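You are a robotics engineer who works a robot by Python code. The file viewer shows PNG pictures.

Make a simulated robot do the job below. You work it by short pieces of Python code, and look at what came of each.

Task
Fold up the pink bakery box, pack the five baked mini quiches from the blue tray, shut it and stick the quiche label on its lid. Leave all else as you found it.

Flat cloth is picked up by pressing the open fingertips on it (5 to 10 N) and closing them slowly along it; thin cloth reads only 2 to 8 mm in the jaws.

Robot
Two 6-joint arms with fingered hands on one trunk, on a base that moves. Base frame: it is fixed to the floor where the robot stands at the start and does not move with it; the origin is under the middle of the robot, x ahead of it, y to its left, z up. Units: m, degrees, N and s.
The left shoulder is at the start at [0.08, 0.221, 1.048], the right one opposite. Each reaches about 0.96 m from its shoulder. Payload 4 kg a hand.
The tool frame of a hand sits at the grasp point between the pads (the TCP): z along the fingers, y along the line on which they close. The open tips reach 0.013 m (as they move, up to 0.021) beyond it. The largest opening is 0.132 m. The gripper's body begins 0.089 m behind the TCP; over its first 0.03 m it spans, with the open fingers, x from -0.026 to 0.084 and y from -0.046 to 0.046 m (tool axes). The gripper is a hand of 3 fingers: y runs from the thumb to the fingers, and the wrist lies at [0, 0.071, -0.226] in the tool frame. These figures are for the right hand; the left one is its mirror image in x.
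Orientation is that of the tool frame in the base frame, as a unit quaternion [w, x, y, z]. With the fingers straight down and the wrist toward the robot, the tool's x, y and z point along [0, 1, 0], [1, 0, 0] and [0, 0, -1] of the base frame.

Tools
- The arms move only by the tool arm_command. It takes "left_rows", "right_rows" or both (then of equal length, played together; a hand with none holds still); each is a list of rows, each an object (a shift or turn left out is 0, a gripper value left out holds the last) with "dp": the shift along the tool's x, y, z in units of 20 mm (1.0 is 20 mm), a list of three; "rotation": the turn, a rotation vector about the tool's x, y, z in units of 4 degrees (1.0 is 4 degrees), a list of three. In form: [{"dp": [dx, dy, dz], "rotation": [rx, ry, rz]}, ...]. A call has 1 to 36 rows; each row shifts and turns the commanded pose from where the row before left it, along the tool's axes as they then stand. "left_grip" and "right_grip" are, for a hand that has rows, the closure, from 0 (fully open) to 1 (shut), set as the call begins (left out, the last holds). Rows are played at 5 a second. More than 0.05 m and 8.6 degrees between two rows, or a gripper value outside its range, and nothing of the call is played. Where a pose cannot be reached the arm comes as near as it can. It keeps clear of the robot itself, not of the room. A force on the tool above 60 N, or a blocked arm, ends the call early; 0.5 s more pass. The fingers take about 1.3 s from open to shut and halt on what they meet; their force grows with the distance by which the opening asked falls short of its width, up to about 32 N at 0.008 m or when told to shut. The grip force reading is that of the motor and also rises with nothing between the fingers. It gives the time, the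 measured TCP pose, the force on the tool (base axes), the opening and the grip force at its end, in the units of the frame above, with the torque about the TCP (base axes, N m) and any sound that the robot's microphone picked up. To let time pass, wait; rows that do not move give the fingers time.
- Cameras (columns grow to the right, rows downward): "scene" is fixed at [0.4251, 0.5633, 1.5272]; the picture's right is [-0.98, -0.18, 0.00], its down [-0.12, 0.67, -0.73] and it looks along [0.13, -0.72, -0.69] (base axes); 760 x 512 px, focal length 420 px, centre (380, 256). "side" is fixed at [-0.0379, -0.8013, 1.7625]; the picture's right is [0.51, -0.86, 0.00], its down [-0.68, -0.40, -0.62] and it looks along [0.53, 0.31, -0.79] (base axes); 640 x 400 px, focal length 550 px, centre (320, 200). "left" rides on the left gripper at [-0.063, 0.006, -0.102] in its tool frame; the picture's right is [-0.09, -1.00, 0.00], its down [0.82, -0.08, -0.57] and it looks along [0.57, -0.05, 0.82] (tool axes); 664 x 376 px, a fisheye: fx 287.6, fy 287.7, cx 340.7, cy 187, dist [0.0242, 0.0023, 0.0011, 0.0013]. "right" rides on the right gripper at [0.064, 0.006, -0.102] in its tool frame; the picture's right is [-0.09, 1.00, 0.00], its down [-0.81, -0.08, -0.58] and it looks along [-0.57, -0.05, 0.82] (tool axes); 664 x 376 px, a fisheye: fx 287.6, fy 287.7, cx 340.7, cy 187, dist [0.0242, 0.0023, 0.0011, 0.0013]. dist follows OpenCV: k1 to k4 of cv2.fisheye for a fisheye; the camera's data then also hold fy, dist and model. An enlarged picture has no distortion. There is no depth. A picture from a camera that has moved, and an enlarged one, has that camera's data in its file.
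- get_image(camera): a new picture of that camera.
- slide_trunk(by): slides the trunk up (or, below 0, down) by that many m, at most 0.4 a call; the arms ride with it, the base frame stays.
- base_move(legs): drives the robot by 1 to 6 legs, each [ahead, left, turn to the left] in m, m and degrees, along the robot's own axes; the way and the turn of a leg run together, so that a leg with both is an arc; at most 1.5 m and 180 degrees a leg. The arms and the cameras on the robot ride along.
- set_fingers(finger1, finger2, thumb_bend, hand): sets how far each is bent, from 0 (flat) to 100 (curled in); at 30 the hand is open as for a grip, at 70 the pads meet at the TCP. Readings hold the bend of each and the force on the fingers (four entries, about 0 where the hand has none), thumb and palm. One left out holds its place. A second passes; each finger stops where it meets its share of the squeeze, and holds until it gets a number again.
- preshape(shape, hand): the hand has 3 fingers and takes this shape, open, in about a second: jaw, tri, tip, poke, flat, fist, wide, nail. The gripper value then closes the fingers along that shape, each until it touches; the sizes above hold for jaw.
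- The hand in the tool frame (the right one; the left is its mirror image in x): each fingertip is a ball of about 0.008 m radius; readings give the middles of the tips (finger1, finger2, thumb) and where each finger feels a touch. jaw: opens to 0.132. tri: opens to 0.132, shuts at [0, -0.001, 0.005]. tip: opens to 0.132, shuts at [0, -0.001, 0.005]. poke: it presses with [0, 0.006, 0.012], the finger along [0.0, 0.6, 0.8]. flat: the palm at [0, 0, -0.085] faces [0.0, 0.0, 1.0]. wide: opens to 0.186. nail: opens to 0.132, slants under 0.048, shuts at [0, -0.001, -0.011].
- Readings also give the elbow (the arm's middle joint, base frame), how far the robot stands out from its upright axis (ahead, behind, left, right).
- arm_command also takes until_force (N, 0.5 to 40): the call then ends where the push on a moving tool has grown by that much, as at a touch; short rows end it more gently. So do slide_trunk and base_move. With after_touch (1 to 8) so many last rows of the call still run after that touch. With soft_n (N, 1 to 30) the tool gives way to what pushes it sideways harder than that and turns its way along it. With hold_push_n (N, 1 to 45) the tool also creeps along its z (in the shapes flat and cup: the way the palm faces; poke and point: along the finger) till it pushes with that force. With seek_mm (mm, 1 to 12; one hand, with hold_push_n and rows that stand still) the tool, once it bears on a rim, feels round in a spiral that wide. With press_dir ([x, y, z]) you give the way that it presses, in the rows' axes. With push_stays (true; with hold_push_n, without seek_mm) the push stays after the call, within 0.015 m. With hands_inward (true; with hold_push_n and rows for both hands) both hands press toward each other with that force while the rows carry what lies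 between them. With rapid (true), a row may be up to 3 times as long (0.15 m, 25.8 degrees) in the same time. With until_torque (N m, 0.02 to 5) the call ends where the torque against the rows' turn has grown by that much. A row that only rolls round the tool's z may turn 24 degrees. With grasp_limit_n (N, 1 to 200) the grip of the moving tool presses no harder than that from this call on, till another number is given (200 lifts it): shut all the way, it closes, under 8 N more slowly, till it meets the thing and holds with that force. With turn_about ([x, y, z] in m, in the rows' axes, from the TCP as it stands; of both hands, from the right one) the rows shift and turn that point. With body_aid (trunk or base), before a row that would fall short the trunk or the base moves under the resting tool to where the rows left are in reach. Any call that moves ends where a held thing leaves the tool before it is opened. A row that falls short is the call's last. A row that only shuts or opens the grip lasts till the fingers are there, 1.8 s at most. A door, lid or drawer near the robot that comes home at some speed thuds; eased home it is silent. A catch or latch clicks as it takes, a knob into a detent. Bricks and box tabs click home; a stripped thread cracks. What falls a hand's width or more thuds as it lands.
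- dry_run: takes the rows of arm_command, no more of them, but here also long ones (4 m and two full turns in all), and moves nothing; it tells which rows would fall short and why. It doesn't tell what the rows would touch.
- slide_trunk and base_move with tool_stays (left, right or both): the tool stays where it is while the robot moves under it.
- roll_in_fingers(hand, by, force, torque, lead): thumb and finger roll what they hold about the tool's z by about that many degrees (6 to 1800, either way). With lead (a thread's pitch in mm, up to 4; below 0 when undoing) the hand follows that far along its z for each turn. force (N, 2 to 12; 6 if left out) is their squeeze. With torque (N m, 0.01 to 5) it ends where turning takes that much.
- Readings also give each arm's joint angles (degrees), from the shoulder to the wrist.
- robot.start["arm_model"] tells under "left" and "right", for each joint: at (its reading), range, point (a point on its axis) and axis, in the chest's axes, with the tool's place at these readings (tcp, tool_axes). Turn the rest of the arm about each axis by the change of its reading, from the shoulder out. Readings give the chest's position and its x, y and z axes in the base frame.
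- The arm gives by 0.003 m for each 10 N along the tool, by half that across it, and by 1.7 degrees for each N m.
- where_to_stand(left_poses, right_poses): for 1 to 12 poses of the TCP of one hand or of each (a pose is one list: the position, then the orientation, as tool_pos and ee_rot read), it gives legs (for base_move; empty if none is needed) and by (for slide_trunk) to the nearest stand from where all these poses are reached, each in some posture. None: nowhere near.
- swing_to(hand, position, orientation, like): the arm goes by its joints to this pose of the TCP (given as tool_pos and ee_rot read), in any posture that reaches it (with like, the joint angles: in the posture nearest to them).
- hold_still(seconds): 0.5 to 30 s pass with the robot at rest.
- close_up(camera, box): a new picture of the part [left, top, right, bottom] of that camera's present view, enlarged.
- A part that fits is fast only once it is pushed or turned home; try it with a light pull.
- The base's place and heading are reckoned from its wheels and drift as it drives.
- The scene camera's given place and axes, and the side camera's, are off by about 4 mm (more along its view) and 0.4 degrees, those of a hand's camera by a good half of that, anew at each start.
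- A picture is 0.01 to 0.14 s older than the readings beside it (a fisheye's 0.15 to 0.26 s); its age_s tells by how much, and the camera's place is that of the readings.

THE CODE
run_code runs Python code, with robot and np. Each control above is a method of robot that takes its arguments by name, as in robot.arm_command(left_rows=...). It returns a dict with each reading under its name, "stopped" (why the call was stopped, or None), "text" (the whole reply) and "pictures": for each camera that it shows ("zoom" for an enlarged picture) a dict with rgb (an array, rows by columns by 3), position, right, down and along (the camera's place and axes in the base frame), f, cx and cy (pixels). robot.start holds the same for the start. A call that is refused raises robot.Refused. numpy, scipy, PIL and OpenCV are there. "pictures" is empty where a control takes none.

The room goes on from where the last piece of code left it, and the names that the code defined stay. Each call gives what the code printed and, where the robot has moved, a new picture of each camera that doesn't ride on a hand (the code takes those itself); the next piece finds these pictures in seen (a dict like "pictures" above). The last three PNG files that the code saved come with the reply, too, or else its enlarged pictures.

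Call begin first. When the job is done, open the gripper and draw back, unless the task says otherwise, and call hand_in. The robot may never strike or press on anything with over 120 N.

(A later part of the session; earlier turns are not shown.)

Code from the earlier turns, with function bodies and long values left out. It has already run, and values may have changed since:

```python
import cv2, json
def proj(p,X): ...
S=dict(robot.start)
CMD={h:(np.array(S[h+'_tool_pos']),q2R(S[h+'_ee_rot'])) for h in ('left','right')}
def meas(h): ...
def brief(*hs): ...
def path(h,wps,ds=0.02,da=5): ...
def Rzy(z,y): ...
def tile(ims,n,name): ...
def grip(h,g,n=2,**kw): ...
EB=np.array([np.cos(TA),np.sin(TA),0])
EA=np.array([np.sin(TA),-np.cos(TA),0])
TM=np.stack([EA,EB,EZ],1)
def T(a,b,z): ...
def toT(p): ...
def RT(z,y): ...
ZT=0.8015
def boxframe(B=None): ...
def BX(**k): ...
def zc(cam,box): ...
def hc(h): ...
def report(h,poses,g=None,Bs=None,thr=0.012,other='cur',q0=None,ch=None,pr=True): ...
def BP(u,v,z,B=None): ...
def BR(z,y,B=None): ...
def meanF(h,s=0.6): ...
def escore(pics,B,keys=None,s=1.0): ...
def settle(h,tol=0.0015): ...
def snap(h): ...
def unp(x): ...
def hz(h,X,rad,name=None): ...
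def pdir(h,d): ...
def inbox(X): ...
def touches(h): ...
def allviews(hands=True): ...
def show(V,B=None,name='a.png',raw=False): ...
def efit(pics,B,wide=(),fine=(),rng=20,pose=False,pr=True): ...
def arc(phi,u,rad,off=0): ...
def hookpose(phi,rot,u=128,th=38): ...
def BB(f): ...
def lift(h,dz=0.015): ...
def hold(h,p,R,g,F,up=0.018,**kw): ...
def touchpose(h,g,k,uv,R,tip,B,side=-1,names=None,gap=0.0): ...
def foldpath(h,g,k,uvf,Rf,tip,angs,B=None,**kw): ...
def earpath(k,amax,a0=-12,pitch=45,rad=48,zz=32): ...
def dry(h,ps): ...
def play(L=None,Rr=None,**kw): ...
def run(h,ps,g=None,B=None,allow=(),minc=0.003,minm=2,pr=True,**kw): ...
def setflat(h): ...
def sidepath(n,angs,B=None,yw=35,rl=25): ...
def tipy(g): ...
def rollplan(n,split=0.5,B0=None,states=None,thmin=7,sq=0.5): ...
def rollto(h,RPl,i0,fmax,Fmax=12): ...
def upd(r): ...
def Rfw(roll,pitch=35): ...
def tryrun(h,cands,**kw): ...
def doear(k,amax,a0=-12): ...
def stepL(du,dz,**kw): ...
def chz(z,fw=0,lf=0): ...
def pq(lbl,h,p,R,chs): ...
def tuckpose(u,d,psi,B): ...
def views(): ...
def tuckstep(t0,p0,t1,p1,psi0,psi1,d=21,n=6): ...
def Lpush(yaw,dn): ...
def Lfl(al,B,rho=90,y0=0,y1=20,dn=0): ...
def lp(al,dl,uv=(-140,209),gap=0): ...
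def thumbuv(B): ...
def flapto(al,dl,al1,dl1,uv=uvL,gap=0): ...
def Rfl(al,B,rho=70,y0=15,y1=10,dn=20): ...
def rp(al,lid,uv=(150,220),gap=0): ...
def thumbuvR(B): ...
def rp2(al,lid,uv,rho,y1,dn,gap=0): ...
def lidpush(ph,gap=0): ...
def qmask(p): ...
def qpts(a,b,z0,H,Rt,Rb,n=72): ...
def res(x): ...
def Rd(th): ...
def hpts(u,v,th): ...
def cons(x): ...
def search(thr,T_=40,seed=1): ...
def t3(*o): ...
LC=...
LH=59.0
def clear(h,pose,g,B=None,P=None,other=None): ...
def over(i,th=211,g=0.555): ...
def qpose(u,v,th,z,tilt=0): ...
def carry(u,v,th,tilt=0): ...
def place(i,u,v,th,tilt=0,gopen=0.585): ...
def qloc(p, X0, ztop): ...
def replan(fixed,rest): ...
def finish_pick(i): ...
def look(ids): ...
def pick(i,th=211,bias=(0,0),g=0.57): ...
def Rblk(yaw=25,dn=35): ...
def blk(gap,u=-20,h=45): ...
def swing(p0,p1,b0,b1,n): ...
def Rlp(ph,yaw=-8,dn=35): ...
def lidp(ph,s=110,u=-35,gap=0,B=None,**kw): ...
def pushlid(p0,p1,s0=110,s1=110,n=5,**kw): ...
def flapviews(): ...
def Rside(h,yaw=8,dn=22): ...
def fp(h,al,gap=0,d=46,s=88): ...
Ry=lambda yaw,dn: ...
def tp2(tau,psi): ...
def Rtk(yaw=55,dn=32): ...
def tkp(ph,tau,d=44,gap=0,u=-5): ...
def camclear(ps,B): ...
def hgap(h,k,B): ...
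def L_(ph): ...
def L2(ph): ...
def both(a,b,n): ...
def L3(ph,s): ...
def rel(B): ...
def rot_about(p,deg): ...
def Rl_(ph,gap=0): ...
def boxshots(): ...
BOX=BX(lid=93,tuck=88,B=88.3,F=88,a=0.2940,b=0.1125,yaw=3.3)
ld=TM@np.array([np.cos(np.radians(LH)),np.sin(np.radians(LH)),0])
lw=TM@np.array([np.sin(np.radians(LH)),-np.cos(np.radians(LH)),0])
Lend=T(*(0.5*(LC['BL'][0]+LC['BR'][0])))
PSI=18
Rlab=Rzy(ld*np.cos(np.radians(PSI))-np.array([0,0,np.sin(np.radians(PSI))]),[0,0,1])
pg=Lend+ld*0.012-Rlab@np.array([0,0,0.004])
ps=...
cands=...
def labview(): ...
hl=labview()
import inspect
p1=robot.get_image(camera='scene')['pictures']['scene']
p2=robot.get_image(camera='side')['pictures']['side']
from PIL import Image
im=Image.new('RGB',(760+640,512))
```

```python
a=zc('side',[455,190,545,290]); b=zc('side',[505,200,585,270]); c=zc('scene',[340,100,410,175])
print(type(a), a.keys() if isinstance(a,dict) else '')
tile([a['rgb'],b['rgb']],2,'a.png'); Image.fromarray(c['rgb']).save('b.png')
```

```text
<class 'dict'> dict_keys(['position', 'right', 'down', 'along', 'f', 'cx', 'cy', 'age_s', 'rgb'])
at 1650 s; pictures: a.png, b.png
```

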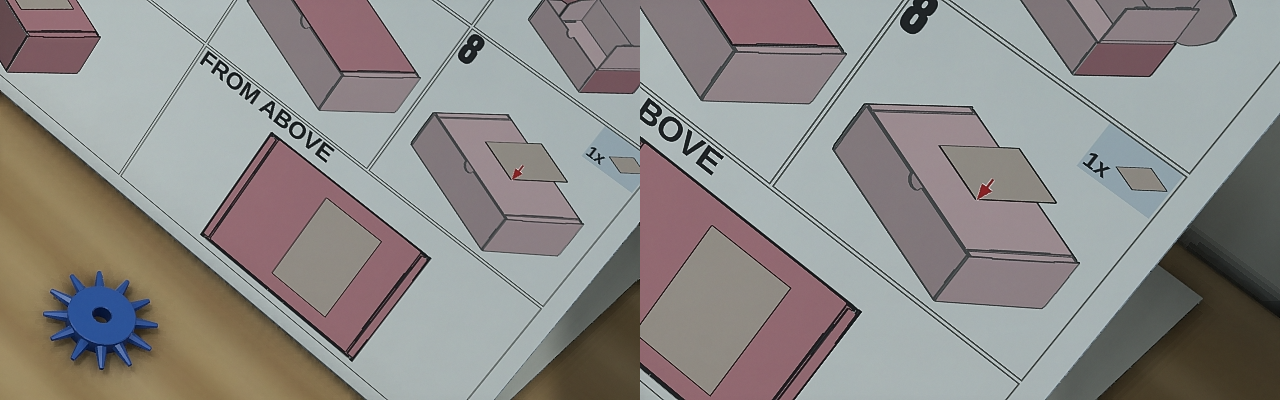

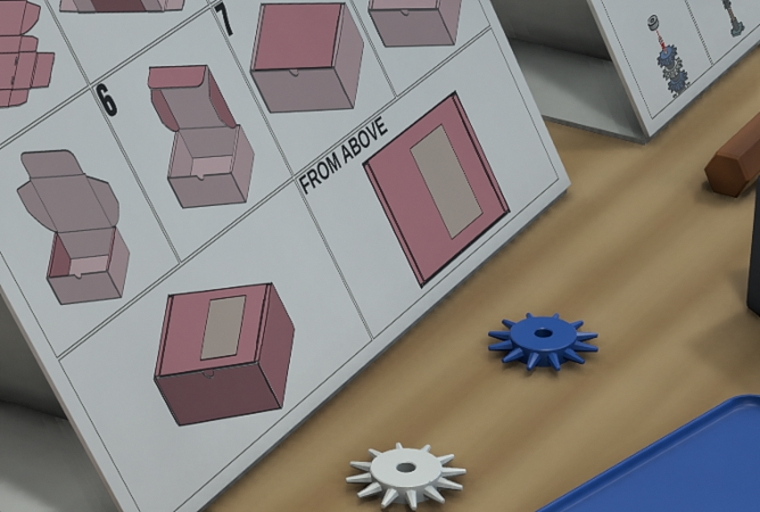

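```python
pg2=pg+np.array([0,0,0.0015])-lw*0*0.001
print('lw in table', lw@EA, lw@EB)
ps=path('right',[(pg2-ld*0.012,Rlab)],0.006,5)
r=run('right',ps,g=None,allow=('label','disp'),until_force=3)
settle('right',0.0007)
brief('right'); print(S['stopped'], S['right_fingertips'])
V=labview()
```

```text
lw in table 0.8571673007021123 -0.5150380749100542
right worst margin 65.2 end q [ 41.   3.  70.   8. -41. -14.] min elbow z 1.150 min wrist z 1.014 min|q5| 41
   n=5 maxdq=1 near: {'label': '12 th_tip @4'}
right p [ 0.3501 -0.7178  0.8772] err mm [ 1.1 -0.6 -1.3] aerr 0.5 F [0.5, 1.1, -0.3] w 0.0248 ff [0.1, 0.0, 0.0, 0.0, 0.0, 0.0] q [40.5, 2.4, 0.0, 71.0, 7.5, -42.2, -14.0]
None [[0.0109, 0.0211, 0.0062], [-0.0119, 0.0211, 0.0061], [0.0003, -0.0216, 0.0042]]
at 1652 s; pictures: scene, side, a.png, b.png
```

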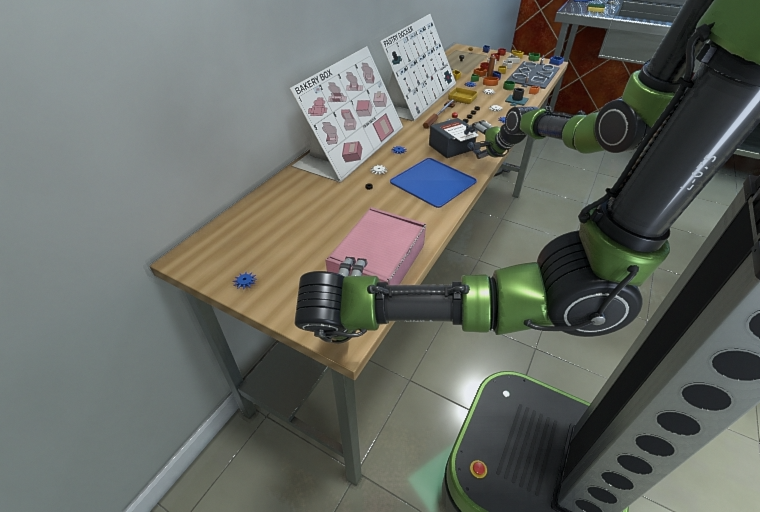

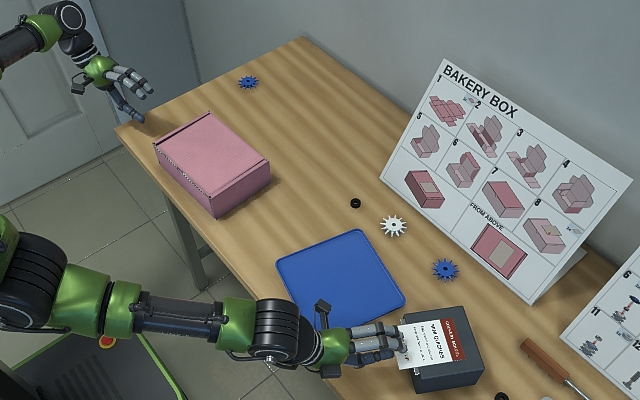

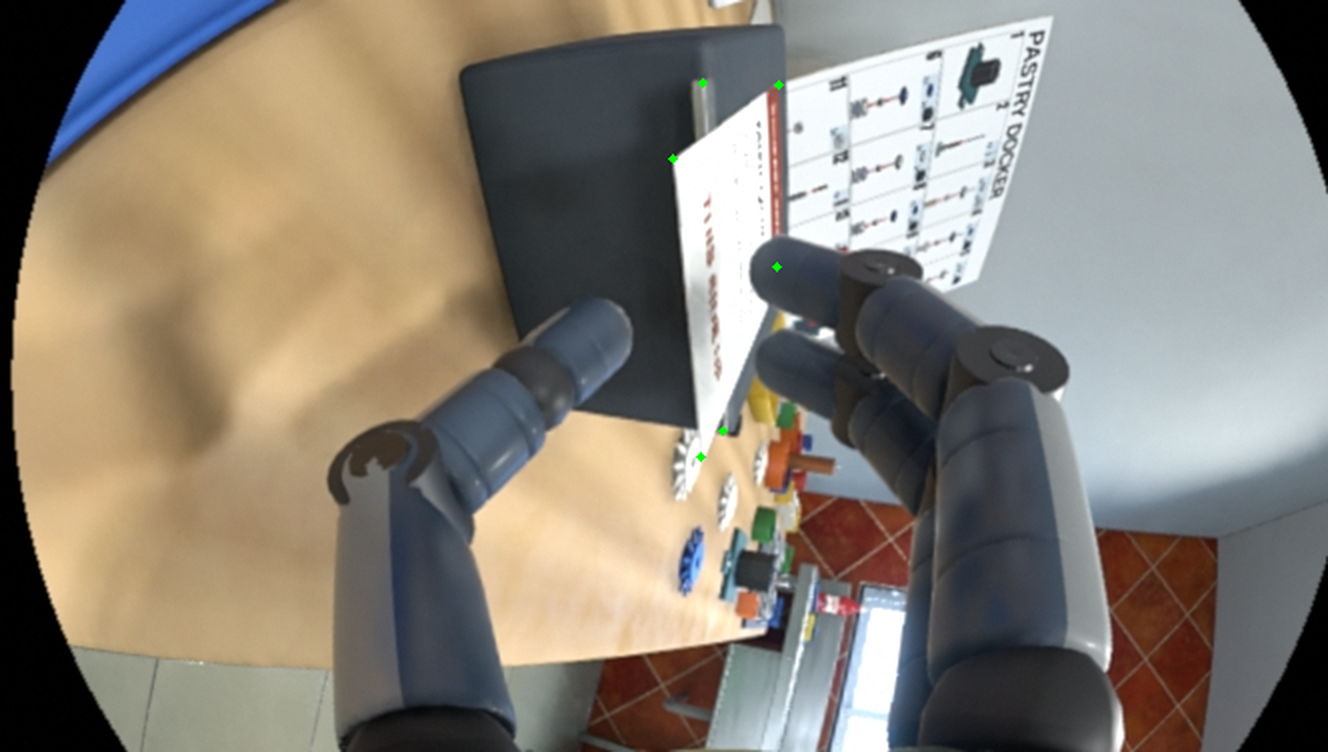

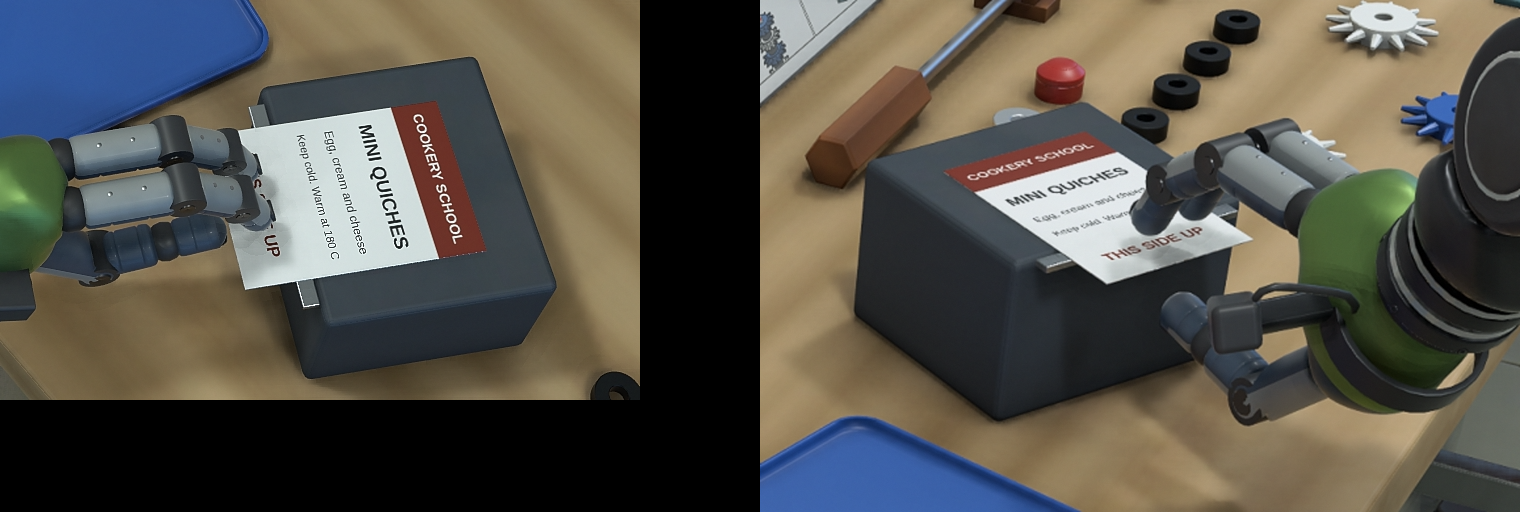

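```python
pg3=pg-ld*0.002+np.array([0,0,0.001])
ps=path('right',[(pg3,Rlab)],0.004,5)
r=run('right',ps,g=None,allow=('label','disp'),until_force=3)
settle('right',0.0007)
brief('right'); print(S['stopped'])
F0=meanF('right'); print(F0)
grip('right',0.9,3,grasp_limit_n=8); brief('right'); print(S['right_fingertips'])
V=labview()
```

```text
right worst margin 66.0 end q [ 40.   4.  68.   8. -41. -14.] min elbow z 1.153 min wrist z 1.015 min|q5| 41
   n=3 maxdq=1 near: {'label': '11 th_tip @1'}
right p [ 0.3555 -0.7238  0.8793] err mm [0.1 1.1 1.3] aerr 0.4 F [-0.6, -0.4, -0.5] w 0.0248 ff [0.1, 0.1, 0.0, 0.1, 0.0, 0.0] q [40.1, 3.7, 0.0, 69.3, 7.3, -41.2, -13.0]
None
(array([ 0.5, -0.3, -0.1]), [0.0, 0.0, 0.1, 0.0, 0.0, 0.0])
right p [ 0.3555 -0.7237  0.8791] err mm [0.1 1.2 1.1] aerr 0.4 F [0.0, 0.2, -0.1] w 0.0138 ff [0.0, 0.1, 0.1, 0.1, 0.0, 0.1] q [40.1, 3.7, 0.0, 69.3, 7.3, -41.2, -13.0]
[[0.0125, 0.014, 0.0052], [-0.0116, 0.0139, 0.005], [0.0004, -0.0164, 0.0041]]
at 1657 s; pictures: scene, side, a.png, b.png
```

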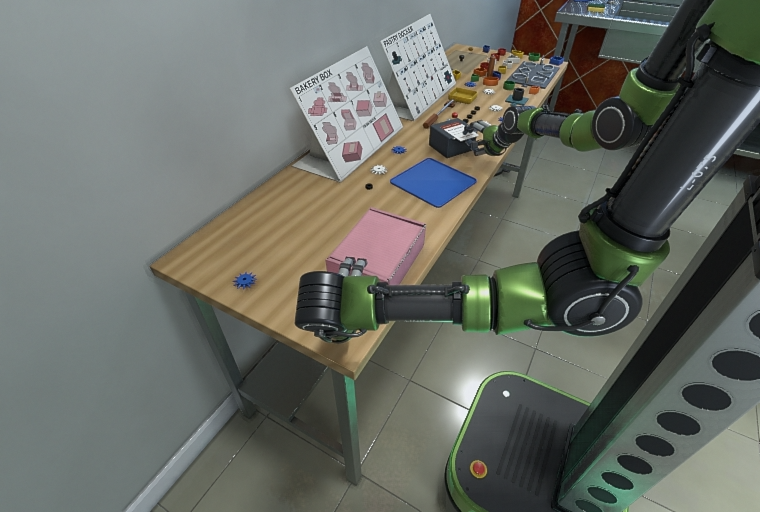

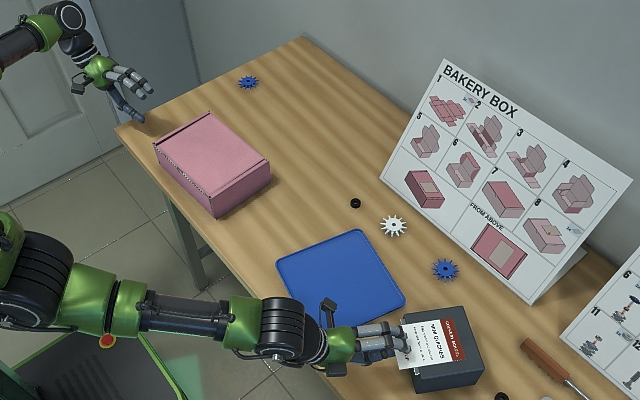

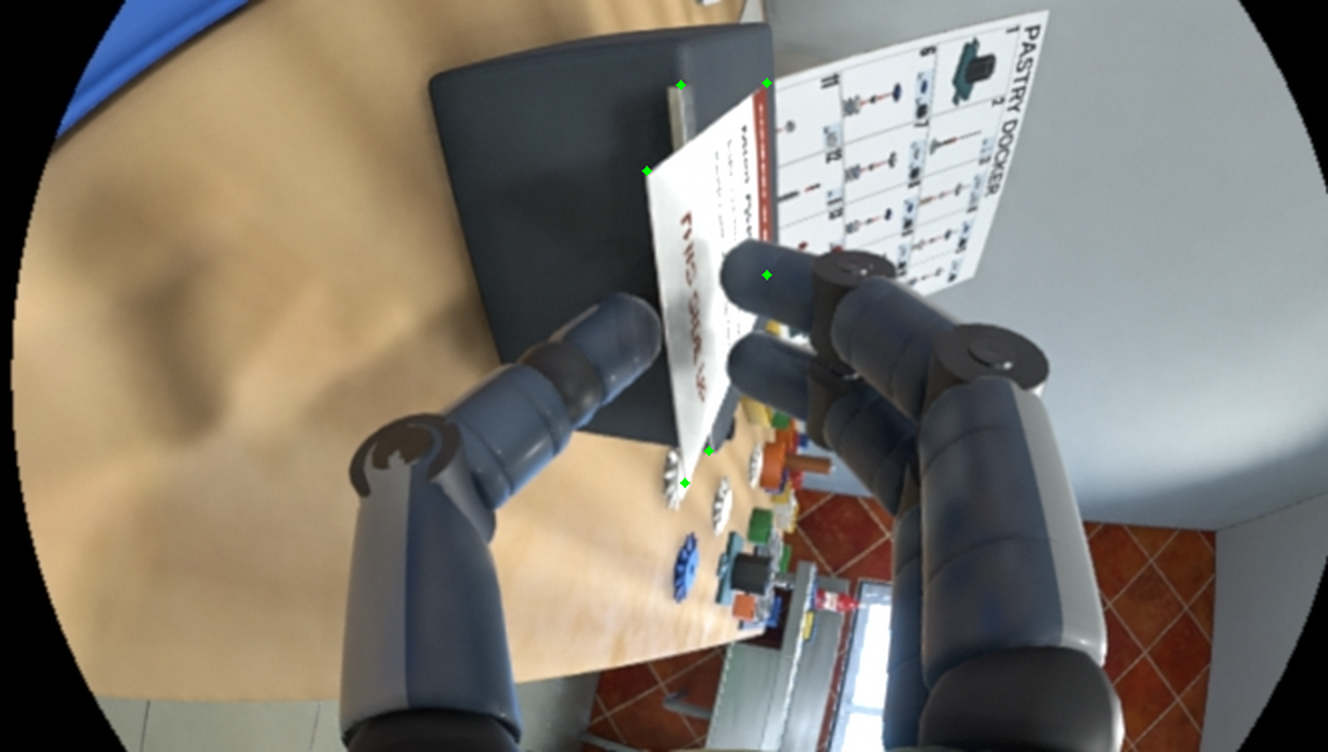

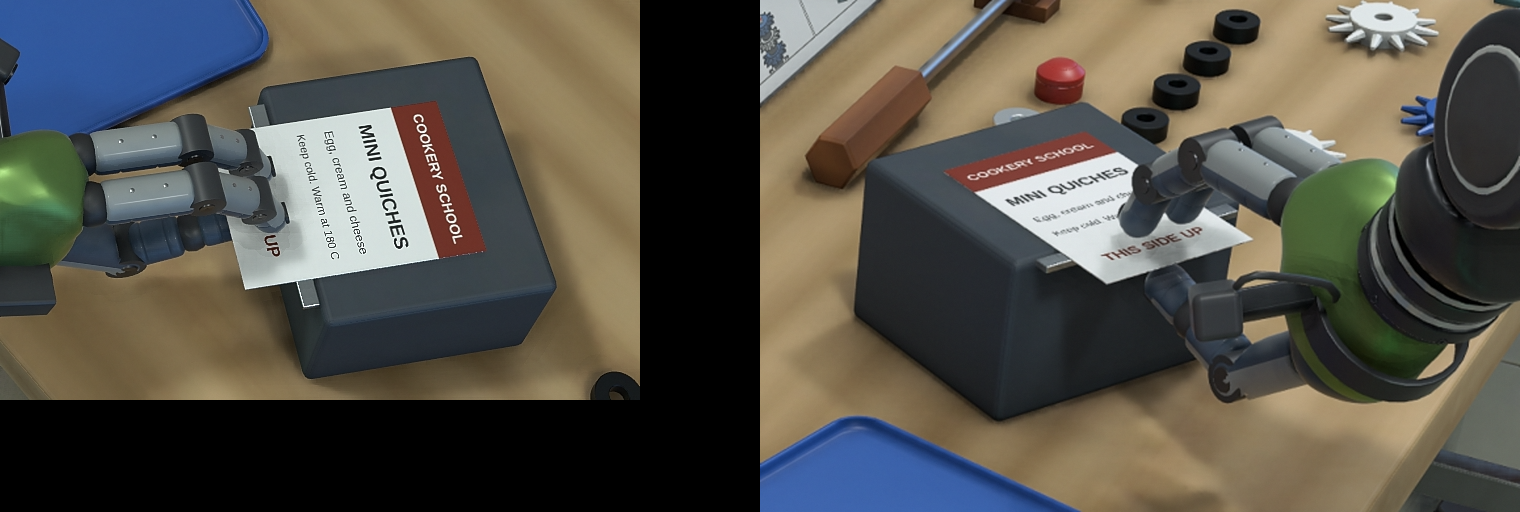

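```python
grip('right',1.0,8,grasp_limit_n=8); brief('right'); print(S['right_fingertips'], S['right_grip_force'], S.get('right_touch'))
print(meanF('right'))
print(S['text'][:1500])
V=labview()
```

```text
right p [ 0.3554 -0.7238  0.8791] err mm [0.  1.1 1.1] aerr 0.5 F [0.6, -0.6, 0.6] w 0.0 ff [3.0, 4.6, 0.0, 0.1, 7.3, 0.1] q [40.1, 3.7, 0.0, 69.2, 7.3, -41.1, -13.0]
[[0.0117, 0.0078, 0.005], [-0.0124, 0.0065, 0.005], [0.0006, -0.0077, 0.0038]] 8.4 [[0.0124, 0.0014, 0.0072], [-0.0114, 0.0014, 0.0069], [0.0005, -0.0003, 0.0013]]
(array([ 1. , -0.3,  0.9]), [3.0, 4.7, 0.0, 0.1, 7.2, 0.0])
clock: 1659.3
left_tool_pos: [0.569, 0.0196, 0.914]
left_ee_rot: [0.537, 0.844, -0.006, -0.004]
left_wrist_force: [0.1, -0.4, 0.2]
left_mean force: [0.1, -0.02, -0.18]
left_torque: [0.0, 0.02, -0.02]
left_width: 0.0923
left_grip_force: 0.0
left_shape: jaw
left_bend: [42.0, 42.0, 42.0]
left_finger forces: [0.0, 0.0, 0.0, 0.0, 0.0, 0.1]
left_fingertips: [[-0.012, 0.0537, 0.0047], [0.0119, 0.0546, 0.005], [-0.0001, -0.0542, 0.0046]]
left_joint angles: [23.4, 1.6, 0.0, 81.9, 25.0, -86.2, -97.2]
left_elbow: [0.2352, 0.1715, 1.1495]
right_tool_pos: [0.3554, -0.7238, 0.8791]
right_ee_rot: [0.556, 0.76, 0.272, 0.199]
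right_wrist_force: [-0.6, -0.9, 0.9]
right_mean force: [-0.07, -0.07, -0.08]
right_torque: [-0.06, -0.04, -0.05]
right_width: 0.0
right_grip_force: 8.0
right_shape: jaw
right_bend: [70.0, 70.0, 70.0]
right_finger forces: [3.0, 4.7, 0.0, 0.1, 7.2, 0.0]
right_fingertips: [[0.0117, 0.0078, 0.005], [-0.0124, 0.0065, 0.005], [0.0006, -0.0077, 0.0038]]
right_touch: [[0.0118, 0.0006, 0.008], [-0.0108, 0.0008, 0.007], [-0.0003, -0.0007, 0.0016]]
right_joint angles: [40.1, 3.7, 0.0, 69.2, 7.3, -41.1, -13.0]
right_elbow: [0.0716, -0.3038, 1.1506]
trunk travel left (down, up): [-0.776, 0.064]
robot x, y, heading: [0.0341, -0.0128, -19.2]
stands out: [0.561, 0.29, 0.437, 0.591]
chest position: [0.0398, -0.0147, 1.5247]
chest axes: [[0.9431, -0.3326, -0.0017], [0.3326, 0.9431, 0.0003], [0.0015, -0.0008, 1.0]]
at 1660 s; pictures: scene, side, a.png, b.png
```

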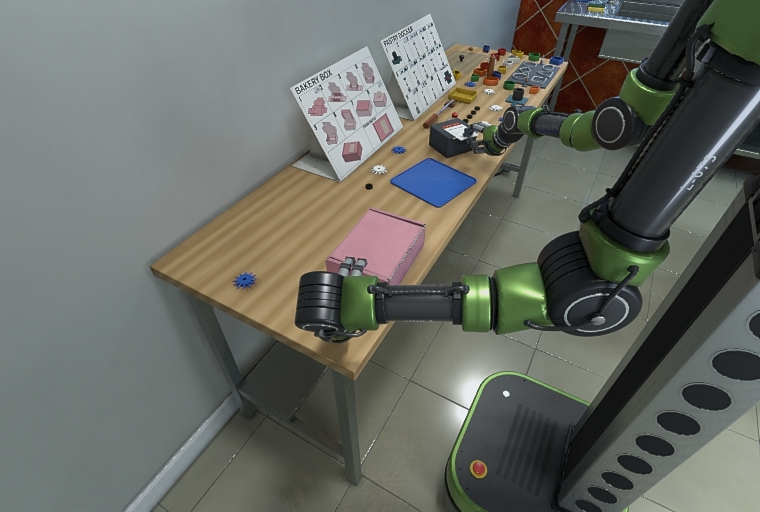

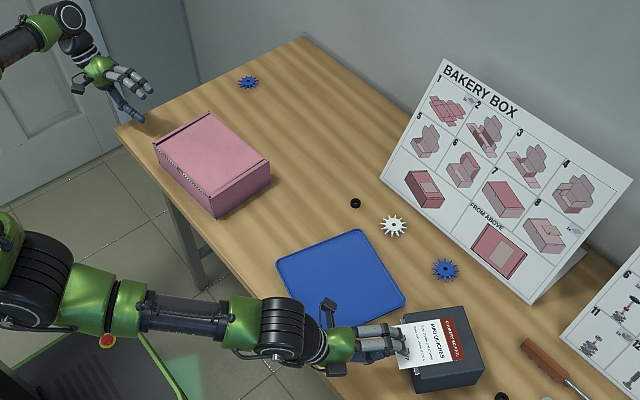

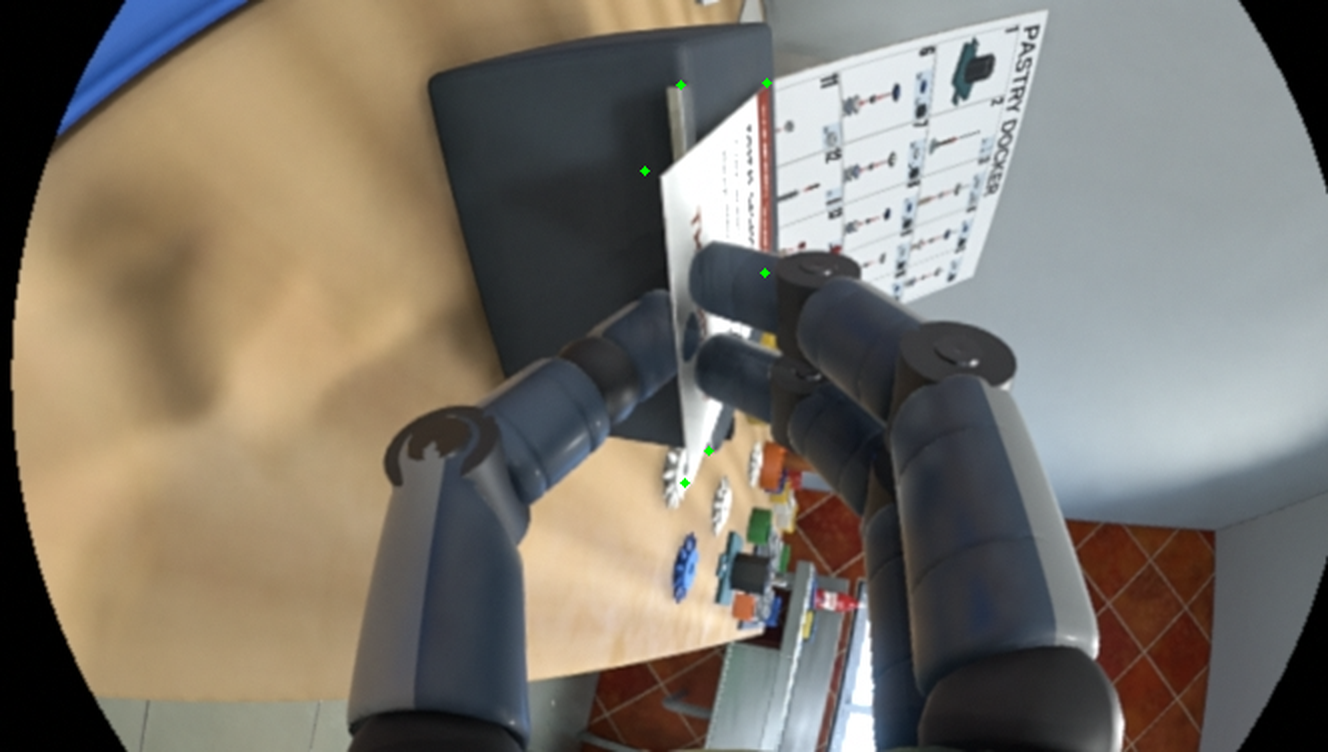

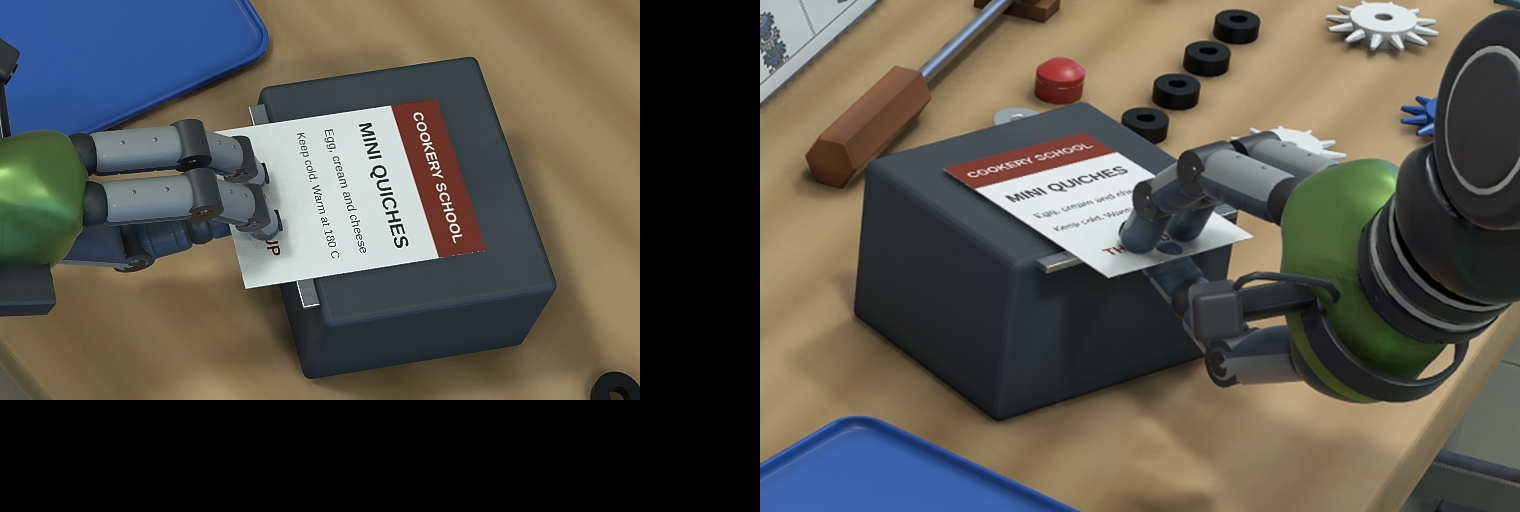

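```python
LABON=False
d=-ld*np.cos(np.radians(20))+np.array([0,0,1])*np.sin(np.radians(20))
ps=path('right',[(CMD['right'][0]+d*0.015,Rlab)],0.003,5)
r=run('right',ps,g=None,allow=('label','disp'),until_force=5)
brief('right'); print(S['stopped'], S.get('heard'), S['right_touch'])
print(meanF('right'))
V=labview()
```

```text
right worst margin 66.4 end q [ 41.   2.  72.   8. -42. -14.] min elbow z 1.152 min wrist z 1.016 min|q5| 41
   n=5 maxdq=1 near: {}
right p [ 0.3468 -0.7134  0.8824] err mm [ 0.4  0.6 -0.7] aerr 0.4 F [-0.2, 0.2, 0.8] w 0.0 ff [2.9, 4.2, 0.0, 0.0, 6.9, 0.0] q [40.6, 1.1, 0.0, 73.2, 7.5, -42.5, -13.4]
None click, click [[0.0122, 0.0012, 0.0058], [-0.0117, 0.0012, 0.008], [-0.0007, -0.0003, 0.0023]]
(array([0.3, 0.3, 0.6]), [3.0, 4.2, 0.0, 0.0, 7.0, 0.0])
at 1663 s; pictures: scene, side, a.png, b.png
```

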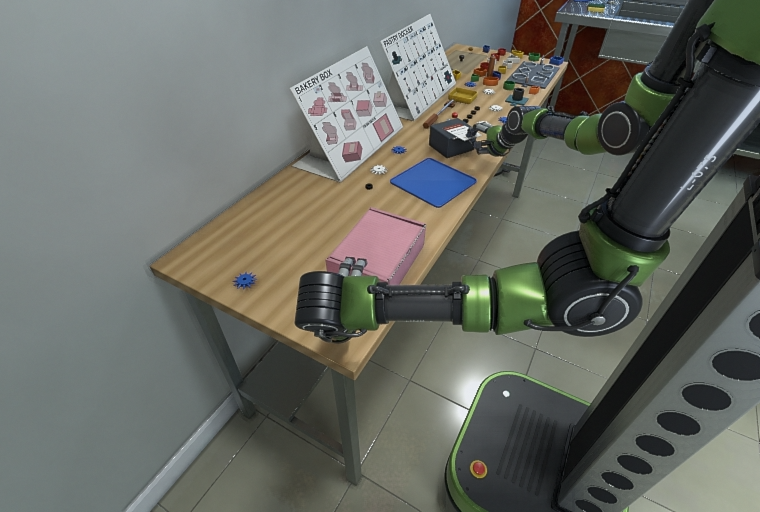

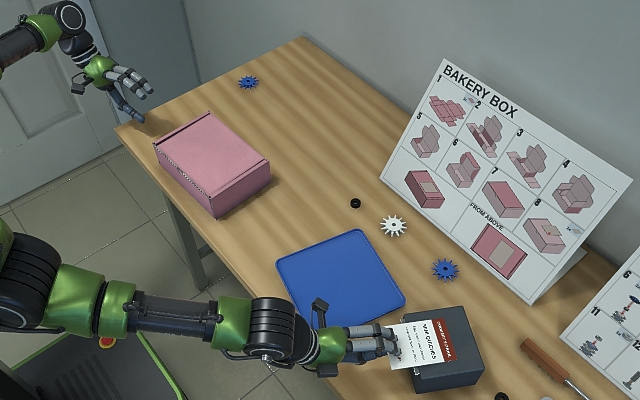

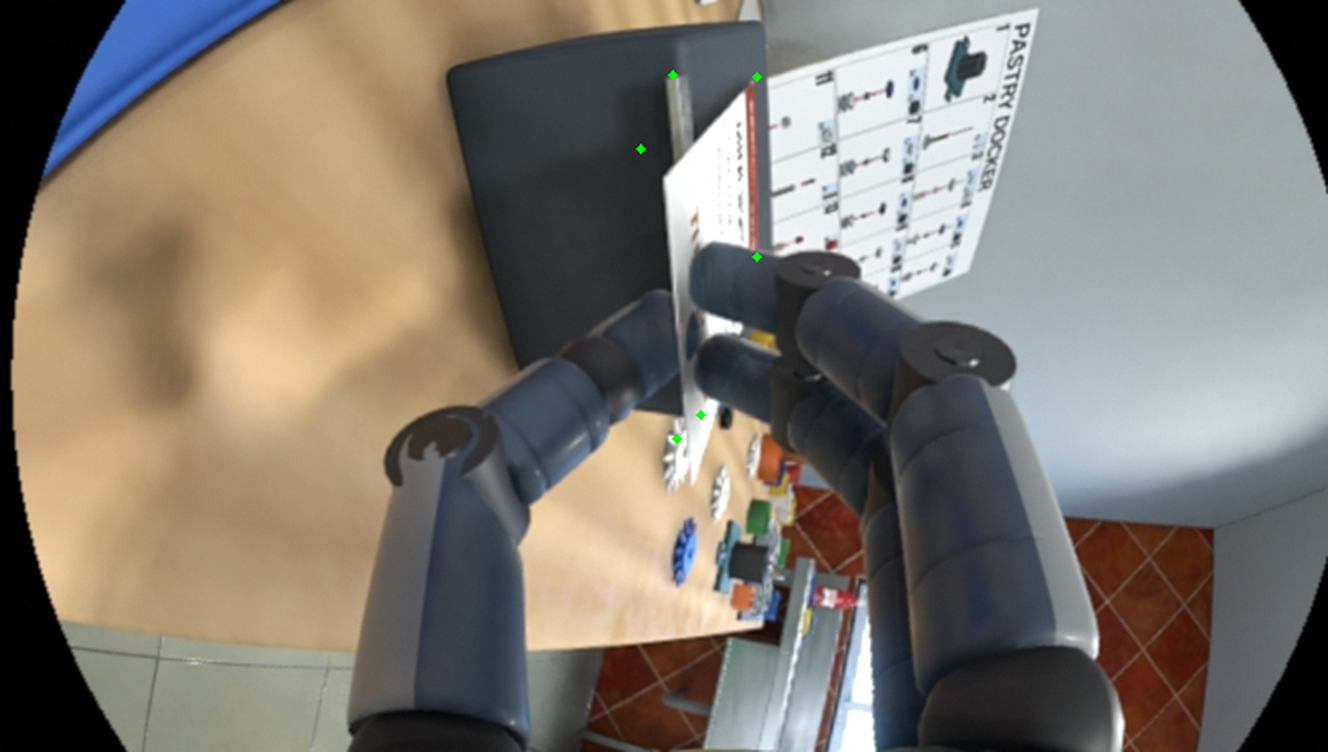

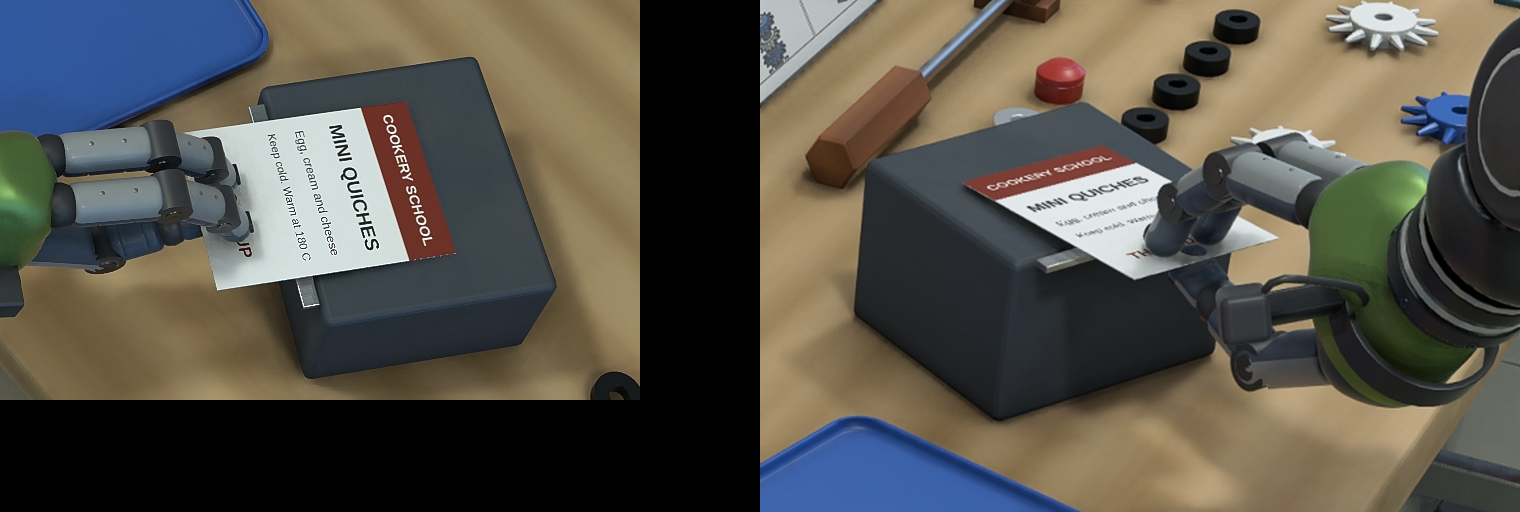

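```python
p0=CMD['right'][0].copy()
ps=path('right',[(p0-ld*0.015+np.array([0,0,0.03]),Rlab),(p0-ld*0.025+np.array([0,0,0.08]),Rlab)],0.005,5)
r=run('right',ps,g=None,allow=('label','disp'),until_force=5)
brief('right'); print(S['stopped'], 'click' in S['text'], S['right_touch'], S['right_fingertips'])
print(meanF('right'))
ph=hc('right'); Image.fromarray(ph['rgb']).resize((1328,752),Image.LANCZOS).save('a.png')
za=zc('side',[300,270,500,395]); zb=zc('scene',[420,85,520,165]); tile([za['rgb'],zb['rgb']],2,'b.png')
```

```text
right worst margin 53.3 end q [ 41.  -6.  94.   7. -57. -13.] min elbow z 1.148 min wrist z 1.024 min|q5| 43
   n=18 maxdq=1 near: {}
right p [ 0.3283 -0.694   0.9617] err mm [-2.1  0.8 -1.4] aerr 0.5 F [0.4, 0.5, 0.1] w 0.0 ff [3.1, 4.2, 0.1, 0.0, 7.4, 0.0] q [41.3, -6.2, 0.0, 94.7, 6.5, -56.7, -12.1]
None False [[0.0125, 0.0009, 0.0044], [-0.0114, 0.0003, 0.0053], [-0.0002, -0.0007, 0.0041]] [[0.0117, 0.0078, 0.005], [-0.0123, 0.0065, 0.0046], [0.0006, -0.0077, 0.0038]]
(array([0.9, 0.3, 0.1]), [3.2, 4.1, 0.0, 0.1, 7.4, 0.0])
at 1667 s; pictures: scene, side, a.png, b.png
```

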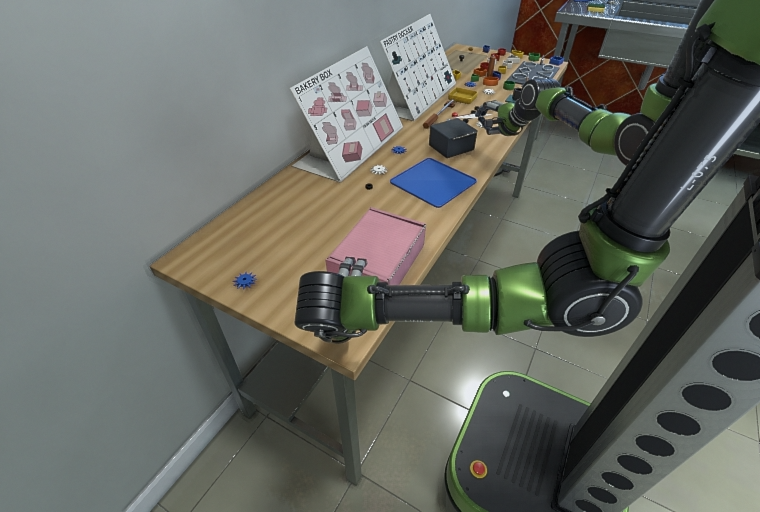

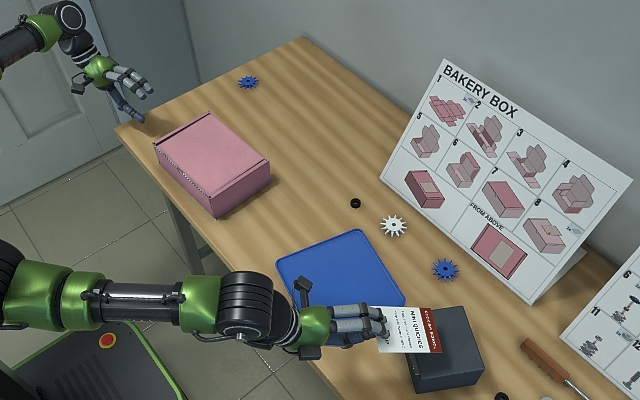

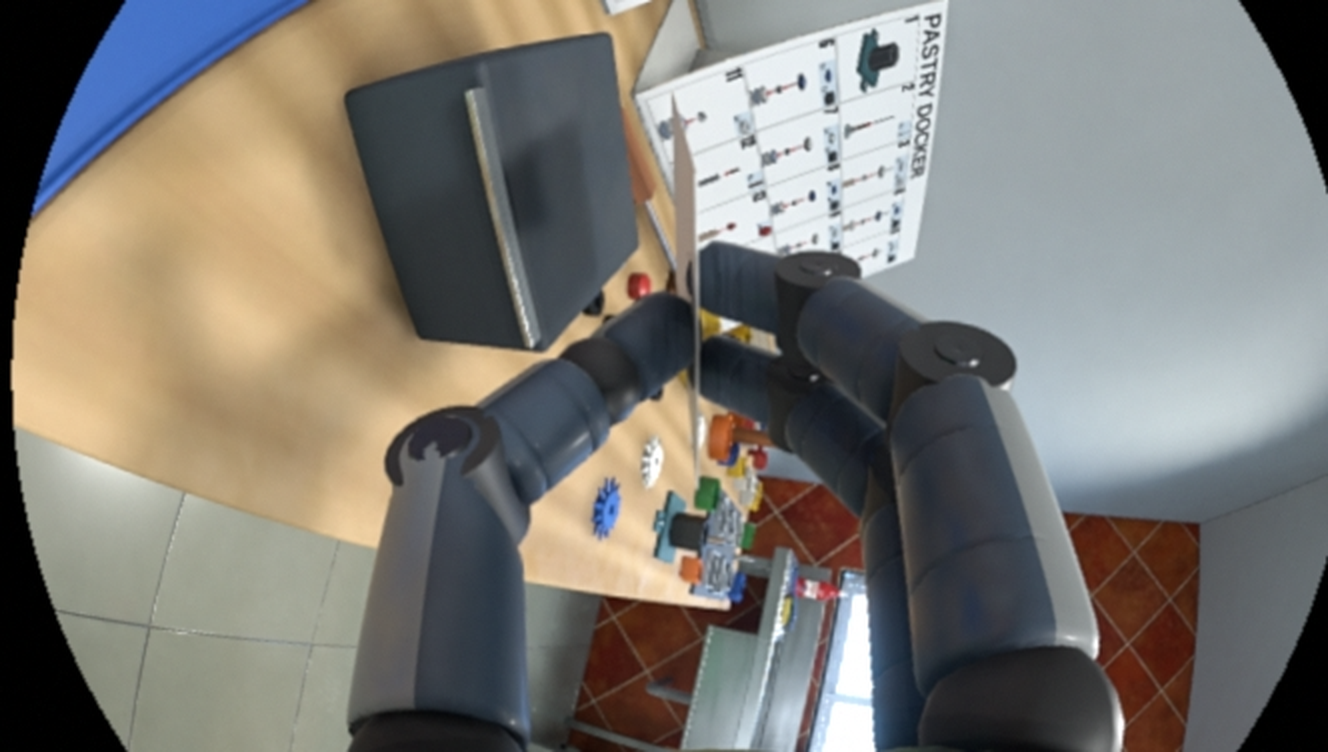

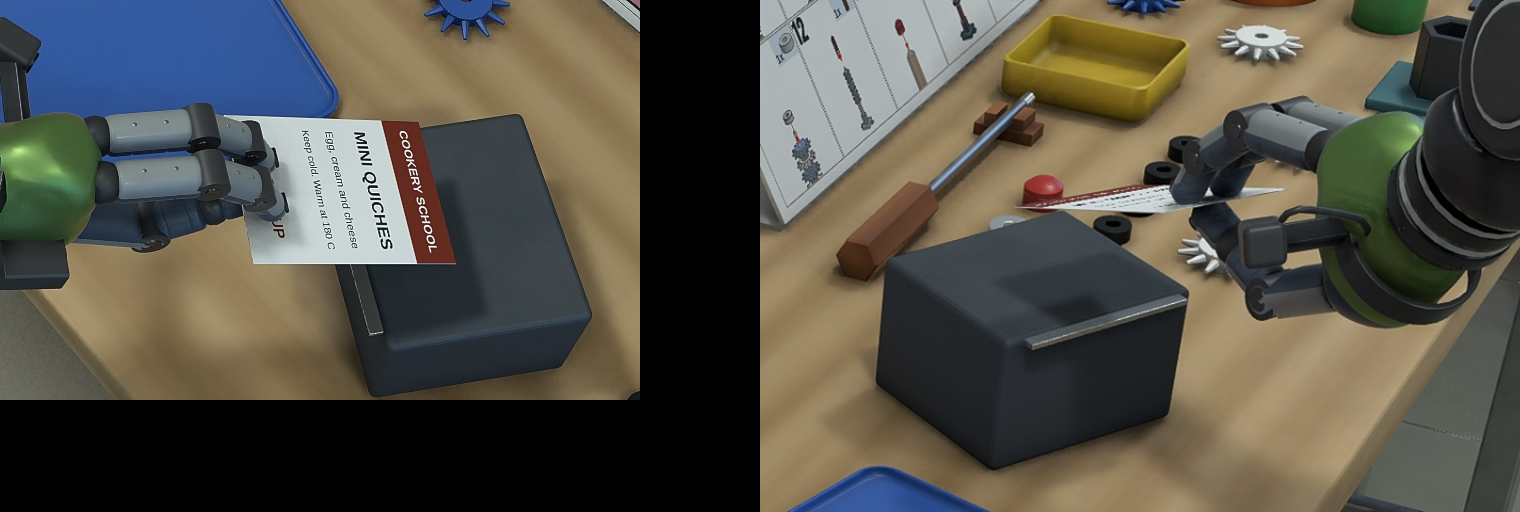

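```python
from scipy.optimize import least_squares
from scipy.spatial.transform import Rotation as Rot
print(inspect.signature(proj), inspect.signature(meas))
LW,LL=0.076,0.115
# label frame: x to the right (as read), y to the top, z normal up
LCN={'BL':np.array([-LW/2,-LL/2,0]),'BR':np.array([LW/2,-LL/2,0]),'TL':np.array([-LW/2,LL/2,0]),'TR':np.array([LW/2,LL/2,0])}
def labfit(obs,p0,R0,w=None):
    def f(x):
        R=Rot.from_rotvec(x[3:]).as_matrix()@R0; p=p0+x[:3]
        e=[]
        for cam,k,uv,wt in obs:
            q=np.array(proj(cam,p+R@LCN[k])).ravel()[:2]; e+=list((q-np.array(uv))*wt)
        return np.array(e)
    s=least_squares(f,np.zeros(6),x_scale=[1e-3]*3+[1e-2]*3)
    return p0+s.x[:3],Rot.from_rotvec(s.x[3:]).as_matrix()@R0,s.fun
pm,Rm=meas('right')
# nominal: label x = -tool x, y = tool z, z = tool y
Rn=np.array([[-1,0,0],[0,0,1],[0,1,0]]).T.astype(float); Rn=np.column_stack([[-1,0,0],[0,0,1],[0,1,0]]).astype(float)
print(np.linalg.det(Rn))
obs=[(za,'TL',(419,122),1),(za,'TR',(455,263),1),(za,'BR',(254,264),1),(zb,'TL',(256,208),1),(zb,'BR',(527,189),1),(ph,'TL',(336,46),2),(ph,'BL',(347.5,84),2),(ph,'BR',(348.5,239),2)]
pl,Rl,e=labfit(obs,pm+Rm@np.array([0,0,0.047]),Rm@Rn)
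print(np.round(e,1))
LT_p=Rm.T@(pl-pm); LT_R=Rm.T@Rl
print('label centre in tool',np.round(LT_p*1000,1)); print(np.round(LT_R,3))
for k in LCN: print(k,np.round((LT_p+LT_R@LCN[k])*1000,1))
print('tilt down of label y', np.degrees(np.arcsin(-Rl[2,1])), 'roll', np.degrees(np.arcsin(Rl[2,0])))
```

```text
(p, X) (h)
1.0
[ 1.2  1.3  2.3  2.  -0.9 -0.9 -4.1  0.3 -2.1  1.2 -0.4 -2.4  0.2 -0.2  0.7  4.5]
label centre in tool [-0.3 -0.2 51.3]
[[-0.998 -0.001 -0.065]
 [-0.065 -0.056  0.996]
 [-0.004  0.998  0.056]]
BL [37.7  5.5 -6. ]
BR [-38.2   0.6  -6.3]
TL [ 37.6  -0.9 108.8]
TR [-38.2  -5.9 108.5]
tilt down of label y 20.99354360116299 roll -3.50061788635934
at 1667 s; pictures: none, as the robot has not moved
```

```python
print(BOX)
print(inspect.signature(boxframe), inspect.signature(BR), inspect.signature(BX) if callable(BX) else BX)
O=BP(0,0,0); Eu=(BP(1000,0,0)-O); Ev=(BP(0,1000,0)-O); Ez=np.array([0,0,1.])
print(O,Eu,Ev)
RB=np.column_stack([Eu,Ev,Ez])
def lidz(v): return 73.5+1.5*v/80.
def labpose(th,u=20,v=0,gap=0,yaw=0):
    # label tilted th deg tip-down, far edge at its final place (gap mm above the lid)
    Rl=RB@Rot.from_euler('z',yaw,degrees=True).as_matrix()@Rot.from_euler('x',-th,degrees=True).as_matrix()
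    far=BP(u,v,0)+RB@Rot.from_euler('z',yaw,degrees=True).as_matrix()@np.array([0,LL/2,0])+Ez*(lidz(v+57.5)+gap)/1000
    return far-Rl@np.array([0,LL/2,0]),Rl
def handfor(pl,Rl,extra=0):
    Rh=Rl@LT_R.T; ph_=pl-Rh@LT_p
    if extra:
        c=ph_+Rh@np.array([0,0,0.0045])
        Q=Rot.from_rotvec(-Rl[:,0]*np.radians(extra)).as_matrix()
        Rh=Q@Rh; ph_=c-Rh@np.array([0,0,0.0045])
    return ph_,Rh
for th,ex in [(12,0),(16,0),(20,0),(24,0),(12,10),(12,18),(16,10),(16,18),(20,10)]:
    P=handfor(*labpose(th),ex)
    c=clear('right',P,1.0)
    print(th,ex,'hand pitch',round(np.degrees(np.arcsin(-P[1][2,2])),1),np.round(inbox(P[0]),1),{k:(round(v[0]*1000,1),v[1]) for k,v in c.items() if v[0]<0.02})
```

```text
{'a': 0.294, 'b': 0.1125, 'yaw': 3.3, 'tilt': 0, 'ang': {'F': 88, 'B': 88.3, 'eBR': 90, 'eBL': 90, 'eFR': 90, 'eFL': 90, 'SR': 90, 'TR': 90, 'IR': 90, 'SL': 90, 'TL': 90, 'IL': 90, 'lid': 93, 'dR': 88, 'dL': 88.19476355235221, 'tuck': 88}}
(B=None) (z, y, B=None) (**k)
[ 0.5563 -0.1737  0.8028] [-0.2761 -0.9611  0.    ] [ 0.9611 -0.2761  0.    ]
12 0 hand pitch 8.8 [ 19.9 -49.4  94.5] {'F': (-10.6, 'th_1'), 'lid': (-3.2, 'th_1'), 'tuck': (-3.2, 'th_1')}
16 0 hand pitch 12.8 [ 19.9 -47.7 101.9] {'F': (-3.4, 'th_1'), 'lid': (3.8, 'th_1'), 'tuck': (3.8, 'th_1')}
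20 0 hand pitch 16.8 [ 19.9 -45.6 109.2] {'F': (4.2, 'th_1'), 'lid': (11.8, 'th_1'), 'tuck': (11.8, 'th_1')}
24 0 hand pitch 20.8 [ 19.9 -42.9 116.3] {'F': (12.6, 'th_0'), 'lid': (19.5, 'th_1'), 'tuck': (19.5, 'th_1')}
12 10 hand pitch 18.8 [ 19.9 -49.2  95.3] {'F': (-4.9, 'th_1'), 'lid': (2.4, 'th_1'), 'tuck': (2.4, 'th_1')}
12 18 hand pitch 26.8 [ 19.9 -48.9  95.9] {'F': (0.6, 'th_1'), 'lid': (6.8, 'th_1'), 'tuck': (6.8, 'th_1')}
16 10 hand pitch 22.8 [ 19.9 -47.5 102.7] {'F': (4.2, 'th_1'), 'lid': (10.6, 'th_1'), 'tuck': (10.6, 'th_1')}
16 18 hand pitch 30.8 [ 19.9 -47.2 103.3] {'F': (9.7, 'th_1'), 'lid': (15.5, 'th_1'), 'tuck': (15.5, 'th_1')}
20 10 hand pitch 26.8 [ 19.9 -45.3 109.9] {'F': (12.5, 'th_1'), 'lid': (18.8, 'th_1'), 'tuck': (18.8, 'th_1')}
at 1667 s; pictures: none, as the robot has not moved
```

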